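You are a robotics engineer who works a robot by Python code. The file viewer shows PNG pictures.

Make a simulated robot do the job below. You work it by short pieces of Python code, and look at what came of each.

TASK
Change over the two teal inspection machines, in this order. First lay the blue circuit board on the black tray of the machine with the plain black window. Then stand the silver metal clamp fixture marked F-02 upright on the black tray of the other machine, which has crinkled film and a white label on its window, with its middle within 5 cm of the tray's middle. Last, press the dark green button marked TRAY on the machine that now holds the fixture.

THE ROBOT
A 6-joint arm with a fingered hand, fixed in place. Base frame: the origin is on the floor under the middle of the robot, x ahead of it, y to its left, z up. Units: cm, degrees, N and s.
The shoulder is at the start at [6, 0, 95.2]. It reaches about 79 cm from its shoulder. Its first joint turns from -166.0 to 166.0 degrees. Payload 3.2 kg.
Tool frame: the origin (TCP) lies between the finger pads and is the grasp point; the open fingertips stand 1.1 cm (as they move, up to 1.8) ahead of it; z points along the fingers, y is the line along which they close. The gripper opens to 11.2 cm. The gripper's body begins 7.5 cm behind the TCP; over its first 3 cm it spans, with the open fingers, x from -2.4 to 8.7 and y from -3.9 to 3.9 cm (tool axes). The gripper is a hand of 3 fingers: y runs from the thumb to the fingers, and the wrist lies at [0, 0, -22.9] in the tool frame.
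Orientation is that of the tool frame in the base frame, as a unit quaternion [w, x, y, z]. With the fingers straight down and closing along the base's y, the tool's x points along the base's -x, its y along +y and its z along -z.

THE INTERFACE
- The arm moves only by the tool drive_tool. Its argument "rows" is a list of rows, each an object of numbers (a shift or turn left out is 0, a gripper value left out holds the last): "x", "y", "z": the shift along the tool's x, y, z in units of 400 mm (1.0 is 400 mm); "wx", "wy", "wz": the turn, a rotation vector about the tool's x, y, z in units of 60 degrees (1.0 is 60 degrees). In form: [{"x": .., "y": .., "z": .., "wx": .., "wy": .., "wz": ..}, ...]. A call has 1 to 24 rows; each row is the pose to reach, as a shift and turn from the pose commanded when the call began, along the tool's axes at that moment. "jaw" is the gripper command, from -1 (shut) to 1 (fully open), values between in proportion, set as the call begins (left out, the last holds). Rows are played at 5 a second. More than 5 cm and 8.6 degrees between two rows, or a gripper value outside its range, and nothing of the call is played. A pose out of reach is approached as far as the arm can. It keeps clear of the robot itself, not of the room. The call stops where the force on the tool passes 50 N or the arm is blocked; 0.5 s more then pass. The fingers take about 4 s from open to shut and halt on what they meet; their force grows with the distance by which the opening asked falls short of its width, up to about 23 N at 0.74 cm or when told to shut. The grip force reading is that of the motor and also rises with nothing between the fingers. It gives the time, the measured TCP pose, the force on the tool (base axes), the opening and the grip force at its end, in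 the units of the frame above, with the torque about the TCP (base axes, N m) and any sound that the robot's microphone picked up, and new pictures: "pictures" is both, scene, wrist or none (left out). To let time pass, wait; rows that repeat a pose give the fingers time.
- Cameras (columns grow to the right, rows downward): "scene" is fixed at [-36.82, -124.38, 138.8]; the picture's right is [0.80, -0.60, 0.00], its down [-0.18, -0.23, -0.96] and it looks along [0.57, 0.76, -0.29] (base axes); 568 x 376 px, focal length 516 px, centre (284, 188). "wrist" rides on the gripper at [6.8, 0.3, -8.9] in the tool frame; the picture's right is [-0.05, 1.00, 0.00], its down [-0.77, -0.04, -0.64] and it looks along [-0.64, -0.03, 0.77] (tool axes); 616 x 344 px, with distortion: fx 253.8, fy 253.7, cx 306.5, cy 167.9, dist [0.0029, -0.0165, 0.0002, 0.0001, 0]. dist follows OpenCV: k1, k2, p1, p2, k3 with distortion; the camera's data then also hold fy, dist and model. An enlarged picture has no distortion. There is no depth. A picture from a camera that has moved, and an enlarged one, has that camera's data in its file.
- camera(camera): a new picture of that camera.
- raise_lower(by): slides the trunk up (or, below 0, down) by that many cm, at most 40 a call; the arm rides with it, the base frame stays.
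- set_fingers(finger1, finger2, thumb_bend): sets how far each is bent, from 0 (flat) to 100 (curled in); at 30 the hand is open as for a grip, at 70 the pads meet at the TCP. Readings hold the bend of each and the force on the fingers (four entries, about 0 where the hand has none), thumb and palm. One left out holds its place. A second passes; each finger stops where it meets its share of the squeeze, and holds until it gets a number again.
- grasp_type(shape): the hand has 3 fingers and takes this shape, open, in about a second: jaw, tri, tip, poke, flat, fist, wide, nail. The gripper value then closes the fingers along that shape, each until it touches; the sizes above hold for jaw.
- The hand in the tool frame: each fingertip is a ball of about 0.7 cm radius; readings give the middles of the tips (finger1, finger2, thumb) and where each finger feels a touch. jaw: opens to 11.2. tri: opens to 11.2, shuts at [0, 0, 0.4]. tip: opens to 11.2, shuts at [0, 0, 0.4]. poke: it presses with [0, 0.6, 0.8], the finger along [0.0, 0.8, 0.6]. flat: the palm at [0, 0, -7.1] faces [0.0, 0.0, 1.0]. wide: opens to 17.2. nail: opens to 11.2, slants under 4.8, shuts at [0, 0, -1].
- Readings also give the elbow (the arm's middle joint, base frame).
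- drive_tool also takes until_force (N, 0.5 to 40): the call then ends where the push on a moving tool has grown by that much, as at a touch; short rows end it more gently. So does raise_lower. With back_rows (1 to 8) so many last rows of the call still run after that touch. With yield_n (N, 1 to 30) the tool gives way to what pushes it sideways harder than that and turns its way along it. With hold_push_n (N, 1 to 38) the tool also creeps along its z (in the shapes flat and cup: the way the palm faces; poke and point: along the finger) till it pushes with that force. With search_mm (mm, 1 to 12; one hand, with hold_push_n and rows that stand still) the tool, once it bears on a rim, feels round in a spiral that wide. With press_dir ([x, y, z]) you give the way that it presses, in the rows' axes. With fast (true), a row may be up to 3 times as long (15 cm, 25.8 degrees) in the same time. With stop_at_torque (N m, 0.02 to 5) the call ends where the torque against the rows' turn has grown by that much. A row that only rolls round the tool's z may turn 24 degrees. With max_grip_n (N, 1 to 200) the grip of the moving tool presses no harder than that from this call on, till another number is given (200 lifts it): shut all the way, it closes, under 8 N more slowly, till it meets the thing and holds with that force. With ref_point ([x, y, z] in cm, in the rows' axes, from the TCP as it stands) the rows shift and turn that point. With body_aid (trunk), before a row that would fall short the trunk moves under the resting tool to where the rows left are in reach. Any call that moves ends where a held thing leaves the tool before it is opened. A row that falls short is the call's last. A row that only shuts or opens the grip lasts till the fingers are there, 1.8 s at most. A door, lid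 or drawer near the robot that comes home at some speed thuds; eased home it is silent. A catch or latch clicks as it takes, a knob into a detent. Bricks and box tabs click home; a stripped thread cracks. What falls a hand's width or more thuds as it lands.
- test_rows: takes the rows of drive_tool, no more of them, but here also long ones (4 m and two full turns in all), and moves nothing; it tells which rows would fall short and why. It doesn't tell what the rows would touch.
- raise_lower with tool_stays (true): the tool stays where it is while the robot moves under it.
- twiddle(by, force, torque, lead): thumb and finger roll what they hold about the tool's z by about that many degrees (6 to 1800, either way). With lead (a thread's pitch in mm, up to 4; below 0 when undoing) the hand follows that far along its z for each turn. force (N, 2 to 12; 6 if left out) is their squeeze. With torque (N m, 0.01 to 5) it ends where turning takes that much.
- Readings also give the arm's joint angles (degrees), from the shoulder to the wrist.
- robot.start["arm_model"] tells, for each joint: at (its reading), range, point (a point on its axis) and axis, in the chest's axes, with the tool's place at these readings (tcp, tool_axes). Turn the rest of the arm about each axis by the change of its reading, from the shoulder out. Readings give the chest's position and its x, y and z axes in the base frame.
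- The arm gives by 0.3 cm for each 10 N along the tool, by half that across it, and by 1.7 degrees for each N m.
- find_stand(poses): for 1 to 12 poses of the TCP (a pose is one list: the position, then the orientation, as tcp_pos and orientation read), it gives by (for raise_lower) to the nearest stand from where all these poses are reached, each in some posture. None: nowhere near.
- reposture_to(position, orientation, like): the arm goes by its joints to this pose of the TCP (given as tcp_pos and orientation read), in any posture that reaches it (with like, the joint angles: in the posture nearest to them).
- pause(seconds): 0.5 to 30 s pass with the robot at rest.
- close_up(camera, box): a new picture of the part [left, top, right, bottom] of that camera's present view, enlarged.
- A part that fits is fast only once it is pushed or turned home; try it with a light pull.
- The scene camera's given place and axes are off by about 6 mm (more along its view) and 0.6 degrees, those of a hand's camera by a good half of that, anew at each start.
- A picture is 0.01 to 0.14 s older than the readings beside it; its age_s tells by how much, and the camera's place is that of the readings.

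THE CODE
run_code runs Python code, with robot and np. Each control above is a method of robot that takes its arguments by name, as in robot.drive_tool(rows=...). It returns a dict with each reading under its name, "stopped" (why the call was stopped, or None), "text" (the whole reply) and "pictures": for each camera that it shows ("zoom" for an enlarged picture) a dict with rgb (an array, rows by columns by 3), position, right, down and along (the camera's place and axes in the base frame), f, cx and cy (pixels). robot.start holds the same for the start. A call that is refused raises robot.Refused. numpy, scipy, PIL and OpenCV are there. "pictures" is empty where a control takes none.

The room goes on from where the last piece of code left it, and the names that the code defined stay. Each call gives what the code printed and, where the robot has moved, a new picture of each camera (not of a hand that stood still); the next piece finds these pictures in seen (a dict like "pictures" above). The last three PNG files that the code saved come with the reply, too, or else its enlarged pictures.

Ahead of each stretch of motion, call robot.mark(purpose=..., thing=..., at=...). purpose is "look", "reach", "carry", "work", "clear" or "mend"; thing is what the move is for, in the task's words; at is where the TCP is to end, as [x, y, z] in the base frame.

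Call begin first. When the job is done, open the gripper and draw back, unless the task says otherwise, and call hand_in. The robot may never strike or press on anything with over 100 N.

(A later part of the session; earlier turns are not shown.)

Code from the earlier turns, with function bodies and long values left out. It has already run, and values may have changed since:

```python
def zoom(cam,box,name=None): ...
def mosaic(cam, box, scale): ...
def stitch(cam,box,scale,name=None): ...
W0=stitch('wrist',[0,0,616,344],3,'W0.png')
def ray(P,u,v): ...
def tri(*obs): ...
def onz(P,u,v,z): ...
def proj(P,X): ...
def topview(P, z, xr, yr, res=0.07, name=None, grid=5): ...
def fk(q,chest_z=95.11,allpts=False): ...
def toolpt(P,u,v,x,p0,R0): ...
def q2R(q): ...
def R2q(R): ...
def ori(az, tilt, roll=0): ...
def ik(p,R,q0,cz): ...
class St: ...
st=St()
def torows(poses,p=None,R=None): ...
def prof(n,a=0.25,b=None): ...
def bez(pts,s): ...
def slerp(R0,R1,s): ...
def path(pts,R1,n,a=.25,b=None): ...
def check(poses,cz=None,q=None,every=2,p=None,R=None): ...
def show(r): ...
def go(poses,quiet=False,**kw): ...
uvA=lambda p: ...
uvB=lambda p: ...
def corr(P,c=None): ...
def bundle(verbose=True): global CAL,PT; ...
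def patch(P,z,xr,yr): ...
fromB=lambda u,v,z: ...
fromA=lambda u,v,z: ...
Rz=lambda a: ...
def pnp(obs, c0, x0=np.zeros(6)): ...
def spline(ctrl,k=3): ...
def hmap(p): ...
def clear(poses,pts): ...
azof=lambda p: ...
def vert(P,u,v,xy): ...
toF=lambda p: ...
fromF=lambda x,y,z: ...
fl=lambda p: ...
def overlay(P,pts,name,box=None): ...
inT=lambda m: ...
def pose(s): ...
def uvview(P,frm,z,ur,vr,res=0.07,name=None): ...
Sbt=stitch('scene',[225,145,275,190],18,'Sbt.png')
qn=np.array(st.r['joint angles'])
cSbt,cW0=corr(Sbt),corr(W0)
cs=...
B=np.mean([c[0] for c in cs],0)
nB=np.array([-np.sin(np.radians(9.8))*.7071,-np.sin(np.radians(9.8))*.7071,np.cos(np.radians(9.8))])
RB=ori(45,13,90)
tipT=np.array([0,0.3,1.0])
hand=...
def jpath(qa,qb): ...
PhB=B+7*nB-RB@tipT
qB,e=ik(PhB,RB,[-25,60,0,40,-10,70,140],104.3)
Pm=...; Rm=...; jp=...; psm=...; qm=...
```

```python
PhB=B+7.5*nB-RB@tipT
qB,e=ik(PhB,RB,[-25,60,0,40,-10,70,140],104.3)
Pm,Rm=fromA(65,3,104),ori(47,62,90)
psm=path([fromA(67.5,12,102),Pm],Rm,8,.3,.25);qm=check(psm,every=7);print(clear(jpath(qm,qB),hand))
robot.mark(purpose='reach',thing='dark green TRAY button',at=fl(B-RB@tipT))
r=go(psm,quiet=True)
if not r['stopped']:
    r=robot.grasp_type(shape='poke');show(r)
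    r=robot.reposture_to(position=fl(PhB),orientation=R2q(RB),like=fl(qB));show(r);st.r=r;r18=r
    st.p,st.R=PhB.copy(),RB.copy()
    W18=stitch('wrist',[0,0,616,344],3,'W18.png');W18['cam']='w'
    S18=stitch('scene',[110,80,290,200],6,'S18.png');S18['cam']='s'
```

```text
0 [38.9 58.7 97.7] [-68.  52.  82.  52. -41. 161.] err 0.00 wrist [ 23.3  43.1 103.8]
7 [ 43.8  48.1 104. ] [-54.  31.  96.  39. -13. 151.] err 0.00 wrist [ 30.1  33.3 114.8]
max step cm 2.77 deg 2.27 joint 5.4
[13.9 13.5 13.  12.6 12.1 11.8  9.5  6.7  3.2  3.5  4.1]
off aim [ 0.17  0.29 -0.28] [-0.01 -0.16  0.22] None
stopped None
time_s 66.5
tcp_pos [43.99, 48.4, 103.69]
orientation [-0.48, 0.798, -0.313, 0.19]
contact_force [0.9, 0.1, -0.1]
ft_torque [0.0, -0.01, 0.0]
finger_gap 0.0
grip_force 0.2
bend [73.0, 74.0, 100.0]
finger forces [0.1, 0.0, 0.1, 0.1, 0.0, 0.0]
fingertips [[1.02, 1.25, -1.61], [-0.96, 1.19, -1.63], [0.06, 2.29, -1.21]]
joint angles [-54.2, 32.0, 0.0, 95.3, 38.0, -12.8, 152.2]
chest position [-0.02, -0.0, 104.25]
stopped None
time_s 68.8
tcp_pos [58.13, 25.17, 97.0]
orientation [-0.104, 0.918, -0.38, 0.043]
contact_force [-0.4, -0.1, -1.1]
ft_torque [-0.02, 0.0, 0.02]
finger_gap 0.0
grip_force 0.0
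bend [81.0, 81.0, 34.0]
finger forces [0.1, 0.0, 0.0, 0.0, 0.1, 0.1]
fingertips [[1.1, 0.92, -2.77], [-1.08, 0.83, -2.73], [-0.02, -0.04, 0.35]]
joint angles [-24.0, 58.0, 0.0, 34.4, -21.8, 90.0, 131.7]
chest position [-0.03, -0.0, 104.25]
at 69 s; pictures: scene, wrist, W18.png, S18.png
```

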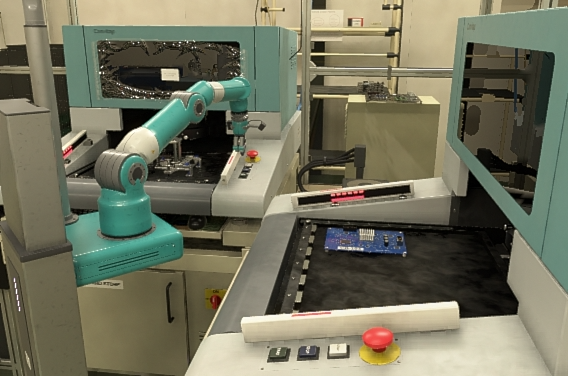

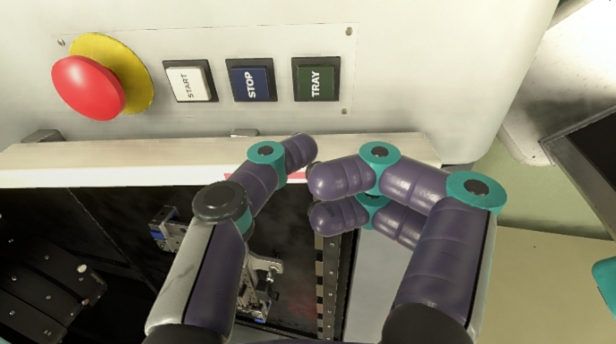

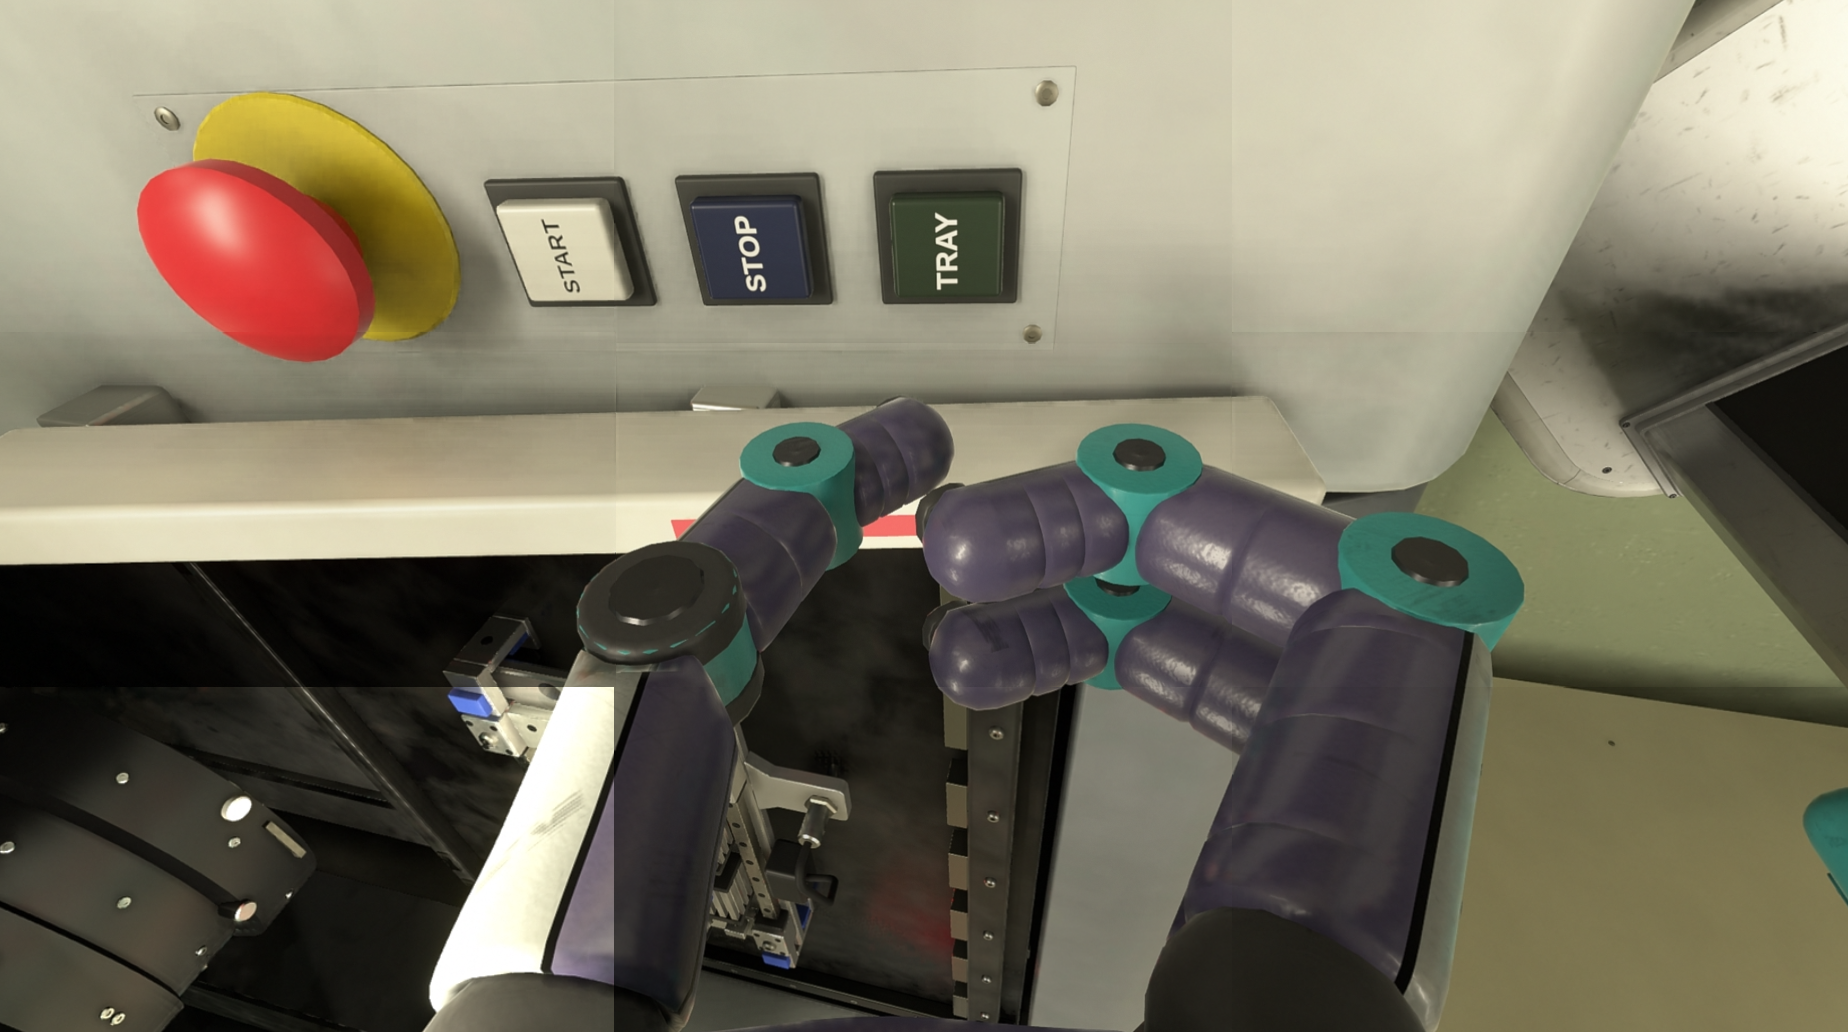

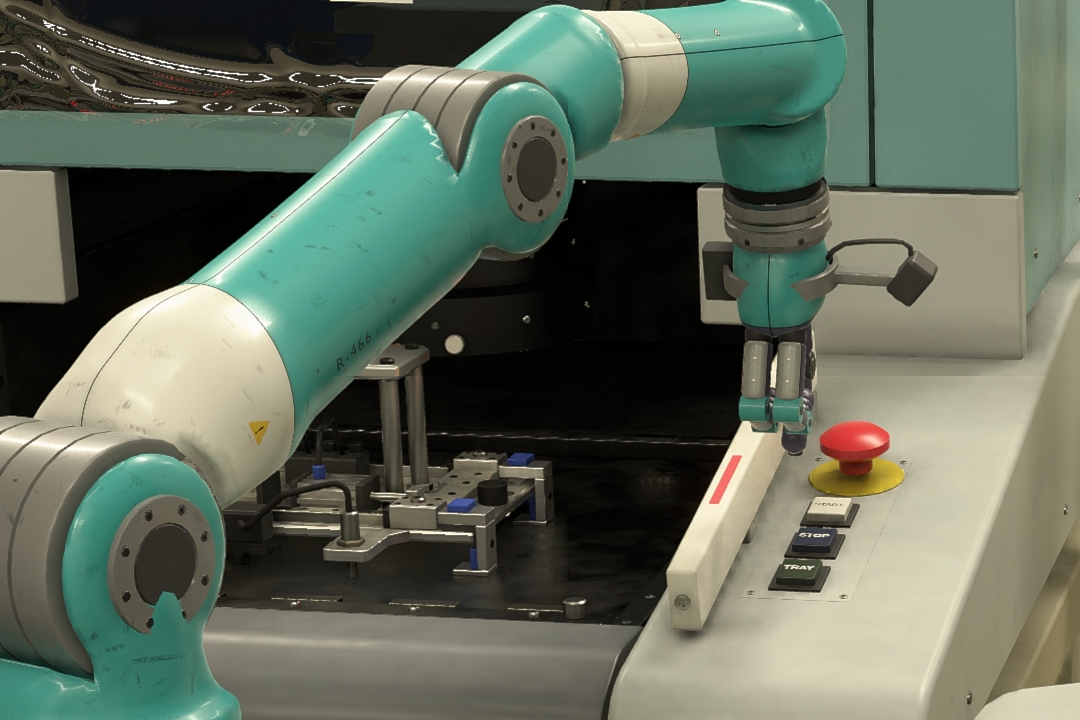

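```python
cW18=corr(W18)
cs=[tri((cSbt,*a),(cW0,880+b[0]/5,530+b[1]/5),(cW18,*c)) for a,b,c in[((259,562),(287,165),(1001,296)),((376,566),(168,262),(1005,200)),((397,511),(308,378),(890,202)),((281,507),(425,282),(896,297))]]
B=np.mean([c[0] for c in cs],0);print([c[1] for c in cs],B,uvA(B))
Pc=B+0.7*nB-RB@np.array([0,0,0.35])
Wb0=stitch('wrist',[210,40,380,160],6,'Wb0.png')
robot.mark(purpose='work',thing='dark green TRAY button',at=fl(Pc-0.4*nB))
h0=(st.p-Pc)@nB;off=st.p-Pc-h0*nB
hsq=list(np.linspace(h0,0.6,15)[1:])+[0.3,0.08,-0.1,-0.25,-0.4,-0.52,-0.64,-0.76,-0.88]
ps=[(Pc+h*nB+off*np.clip((h-2)/(h0-2),0,1),RB) for h in hsq]
r=go(ps,until_force=9);print(r['text']);r19=r
print('depth',(Pc-np.array(r['tcp_pos']))@nB)
Wb1=stitch('wrist',[190,80,400,200],6,'Wb1.png')
Sb1=stitch('scene',[225,145,275,190],18,'Sb1.png')
```

```text
[[0.01, 0.02, 0.03], [0.05, 0.07, 0.06], [0.02, 0.02, 0.03], [0.08, 0.04, 0.07]] [58.94 26.13 88.59] [ 60.15 -23.2   88.59]
stopped stopped in row 22: the force on the tool changed by as much as was asked; the commanded pose now lies on the row's line, as far along as the tool got
time_s 73.7
tcp_pos [58.71, 25.9, 89.51]
orientation [-0.104, 0.918, -0.38, 0.043]
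contact_force [-1.3, -0.2, 3.3]
ft_torque [-0.02, 0.04, -0.02]
finger_gap 0.0
grip_force 0.0
bend [81.0, 81.0, 34.0]
finger forces [0.1, 0.0, 0.1, 0.0, 3.8, 0.0]
fingertips [[1.1, 0.92, -2.77], [-1.08, 0.83, -2.73], [0.0, 0.08, 0.41]]
joint angles [-24.4, 63.0, 0.0, 40.6, -16.3, 76.0, 136.3]
chest position [-0.06, -0.03, 104.25]
touch [None, None, [-0.07, 0.27, 1.24]]
joints allow a turn about the tool's z of [30.0, -310.0]
heard click
stopped in row 22 the force on the tool changed by as much as was asked; the commanded pose now lies on the row's line, as far along as the tool got
off aim [-0.19 -0.2   0.76] [-0.05  0.06  0.03] stopped in row 22: the force on the tool changed by as much as was asked; the commanded pose now lies on the row's line, as far along as the tool got
time_s: 73.7
tcp_pos: [58.71, 25.9, 89.51]
orientation: [-0.104, 0.918, -0.38, 0.043]
contact_force: [-1.3, -0.2, 3.3]
ft_torque: [-0.02, 0.04, -0.02]
finger_gap: 0.0
grip_force: 0.0
shape: poke
bend: [81.0, 81.0, 34.0]
finger forces: [0.1, 0.0, 0.1, 0.0, 3.8, 0.0]
fingertips: [[1.1, 0.92, -2.77], [-1.08, 0.83, -2.73], [0.0, 0.08, 0.41]]
touch: [-, -, [-0.07, 0.27, 1.24]]
joint angles: [-24.4, 63.0, 0.0, 40.6, -16.3, 76.0, 136.3]
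elbow: [31.21, 11.49, 114.51]
joints allow a turn about the tool's z of: [30.0, -310.0]
trunk travel left (down, up): [-52.6, 6.4]
chest position: [-0.06, -0.03, 104.25]
chest axes: [[1.0, -0.0001, 0.0004], [0.0001, 1.0, 0.0001], [-0.0004, -0.0001, 1.0]]
heard: click
stopped in row 22: the force on the tool changed by as much as was asked; the commanded pose now lies on the row's line, as far along as the tool got
depth 0.08666323235693361
at 74 s; pictures: scene, wrist, Wb0.png, Wb1.png, Sb1.png
```

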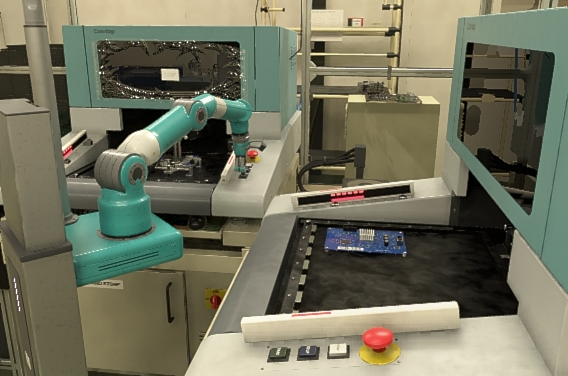

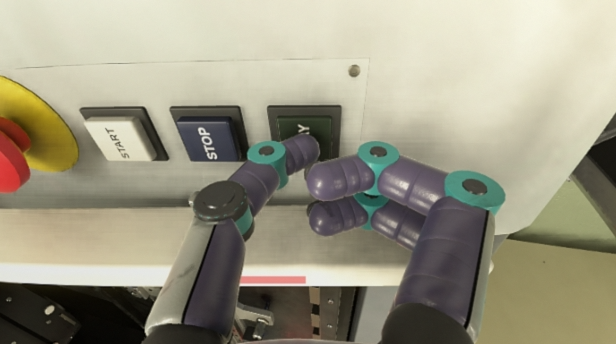

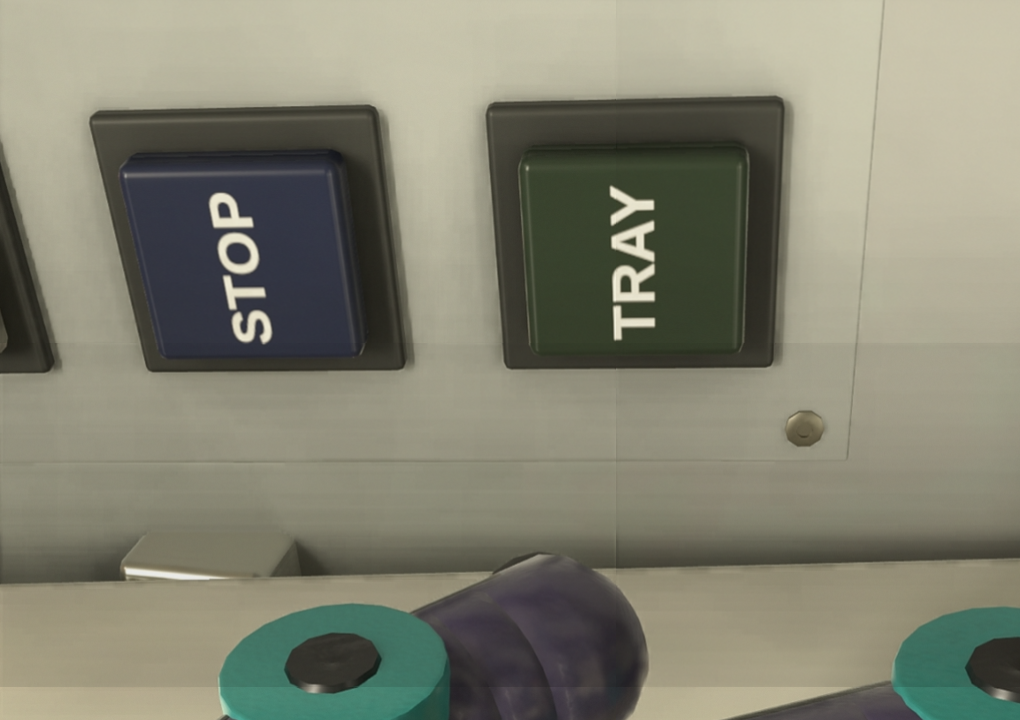

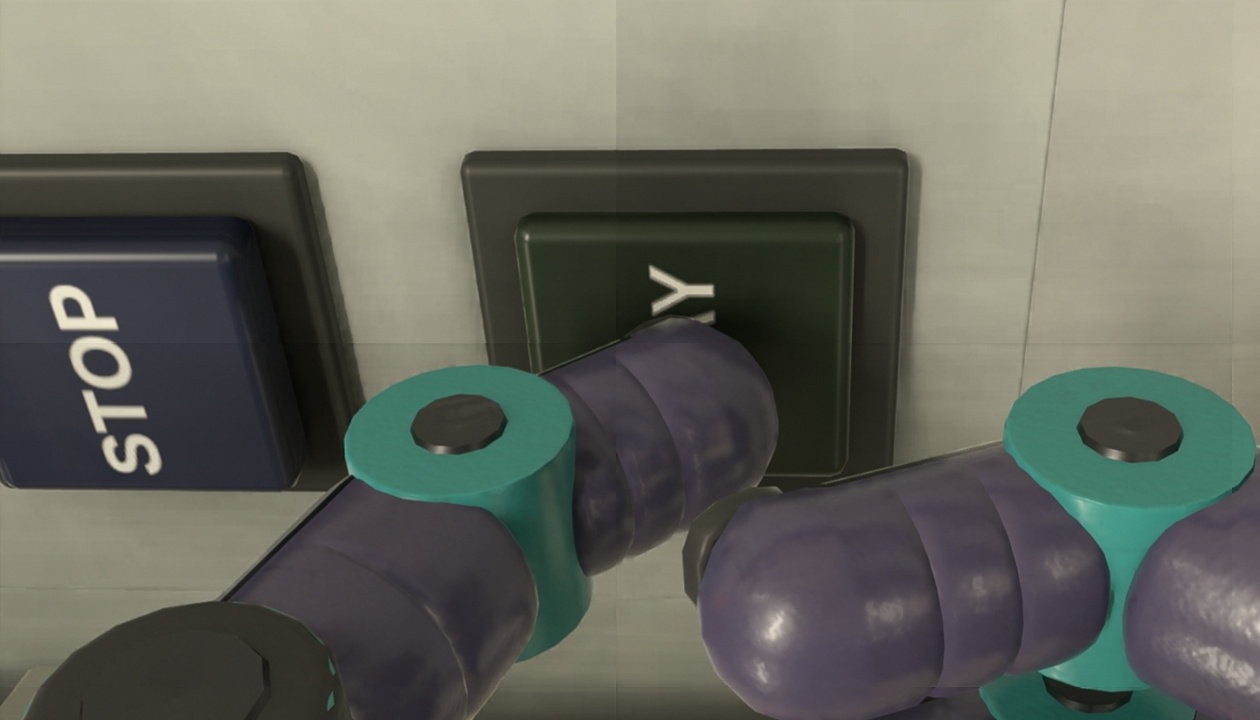

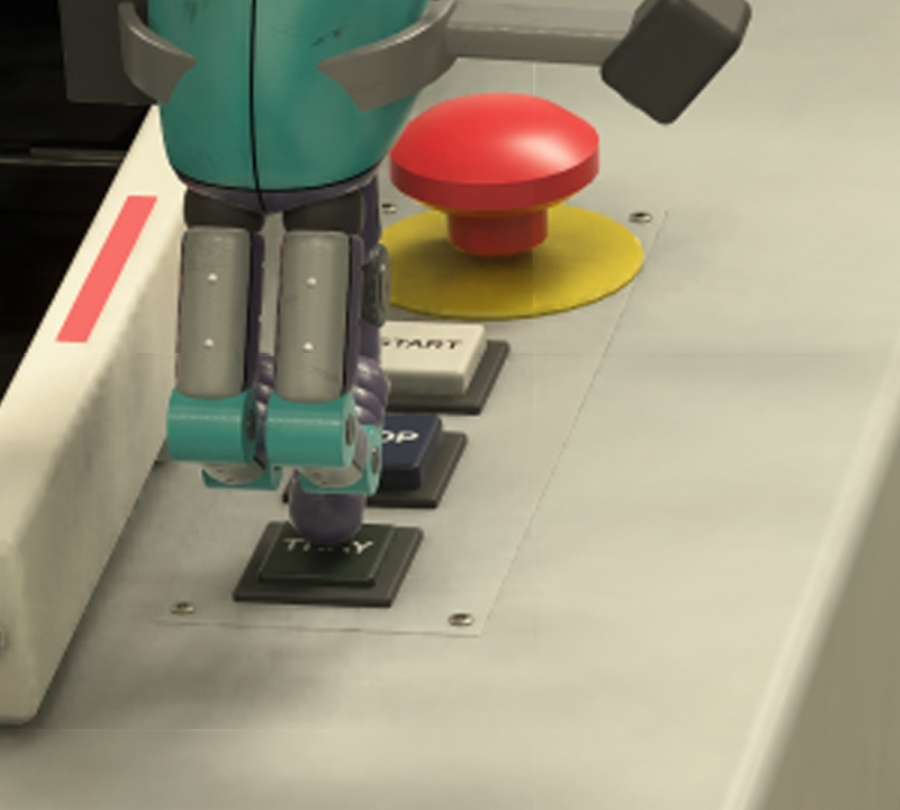

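```python
Pe=np.array([48,19,106.])
ps=path([st.p+10*nB,Pe],RB,10,.3,.3);check(ps,every=5)
robot.mark(purpose='clear',thing='dark green TRAY button',at=fl(Pe))
r=go(ps)
r=robot.grasp_type(shape='jaw');show(r)
S20=stitch('scene',[40,60,540,330],3,'S20.png');S20['cam']='s'
S21=stitch('scene',[110,110,290,210],6,'S21.png');S21['cam']='s'
```

```text
0 [58.6 25.8 90. ] [-24.  62.  42. -16.  76. 136.] err 0.00 wrist [ 55.   22.2 112.3]
5 [ 53.7  22.5 100.8] [-23.  40.  61. -17.  80. 134.] err 0.00 wrist [ 50.1  18.9 123.2]
9 [ 48.  19. 106.] [-22.  24.  77. -17.  79. 133.] err 0.00 wrist [ 44.4  15.4 128.3]
max step cm 3.23 deg 0.01 joint 6.5
stopped None
time_s 76.2
tcp_pos [48.17, 19.09, 105.92]
orientation [-0.104, 0.918, -0.38, 0.043]
contact_force [0.3, -0.5, -0.1]
ft_torque [-0.01, 0.0, 0.03]
finger_gap 0.0
grip_force 0.1
bend [81.0, 81.0, 34.0]
finger forces [0.0, 0.0, 0.0, 0.1, 0.0, 0.0]
fingertips [[1.1, 0.92, -2.77], [-1.08, 0.83, -2.73], [0.09, -0.01, 0.33]]
joint angles [-21.8, 24.2, 0.0, 76.6, -17.1, 79.6, 132.5]
chest position [-0.01, -0.01, 104.25]
joints allow a turn about the tool's z of [40.0, -300.0]
off aim [ 0.17  0.09 -0.08] [-0.05  0.06  0.03] None
stopped None
time_s 77.1
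tcp_pos [48.13, 19.09, 105.94]
orientation [-0.104, 0.918, -0.38, 0.043]
contact_force [-0.2, 0.5, 0.2]
ft_torque [0.02, 0.0, 0.0]
finger_gap 11.02
grip_force 0.0
bend [33.0, 33.0, 30.0]
finger forces [0.1, 0.0, 0.0, 0.0, 0.1, 0.1]
fingertips [[0.92, 5.86, 0.53], [-1.0, 5.95, 0.47], [0.07, -6.23, 0.44]]
joint angles [-21.9, 24.2, 0.0, 76.6, -17.1, 79.7, 132.5]
chest position [-0.02, -0.01, 104.25]
at 77 s; pictures: scene, wrist, S20.png, S21.png
```

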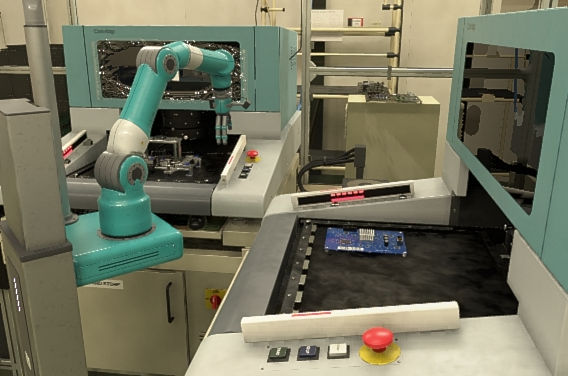

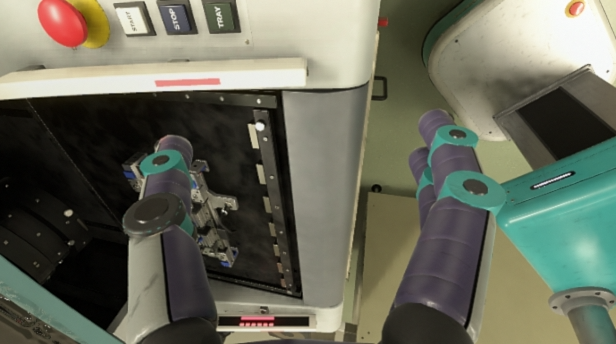

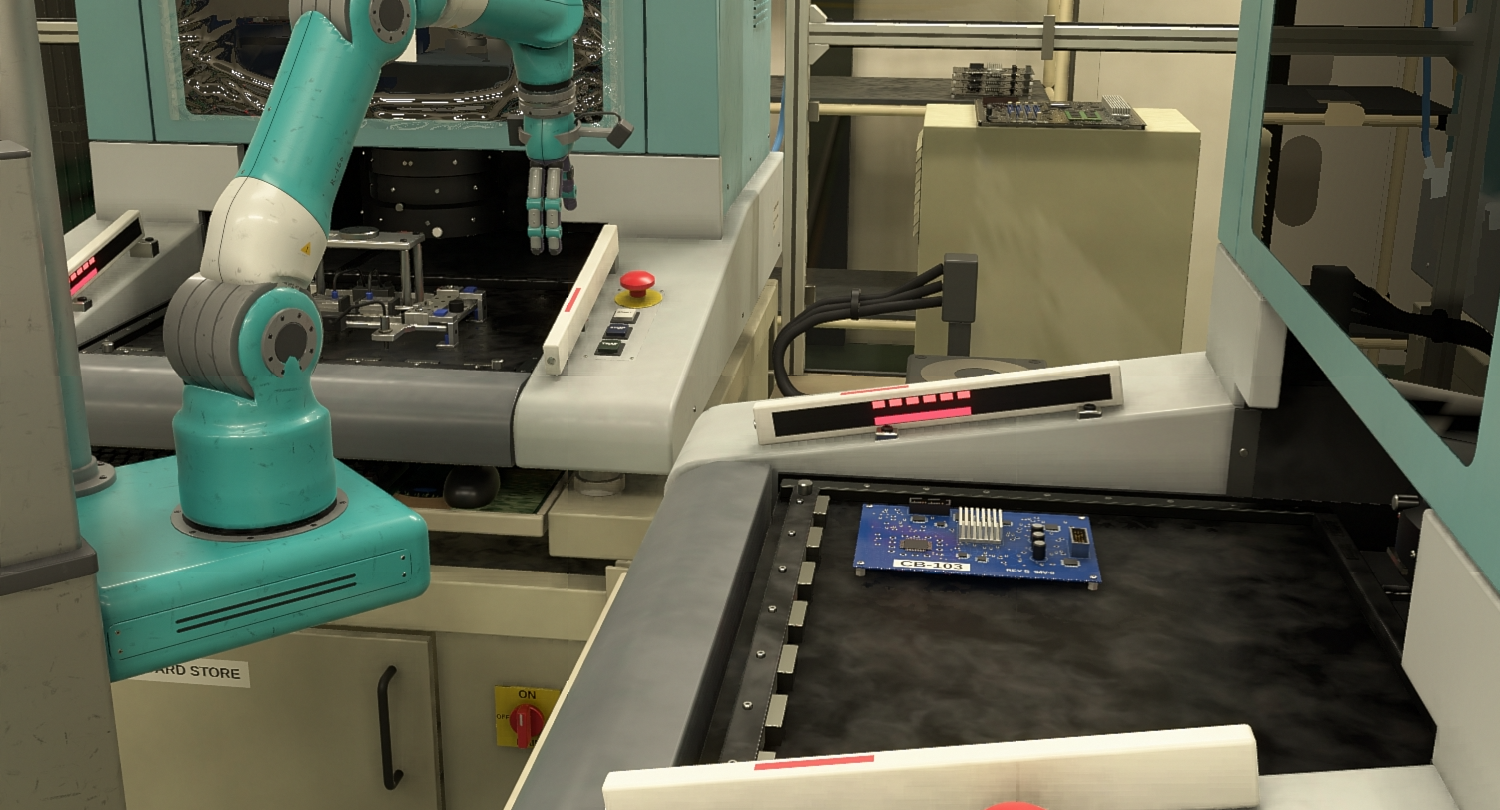

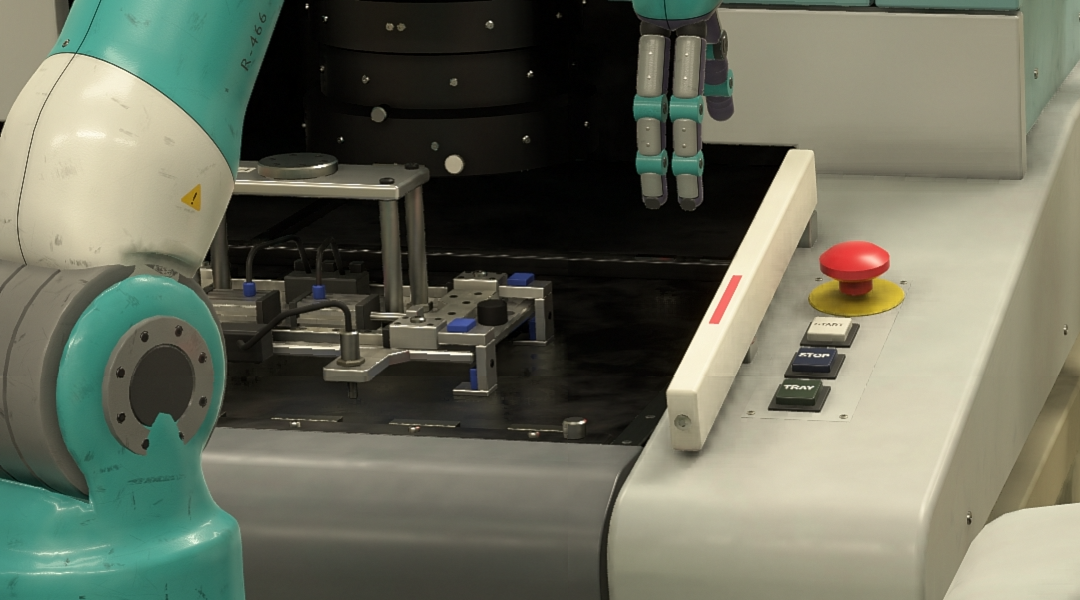

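Request:
hand_in()

```text
Handed in.
```

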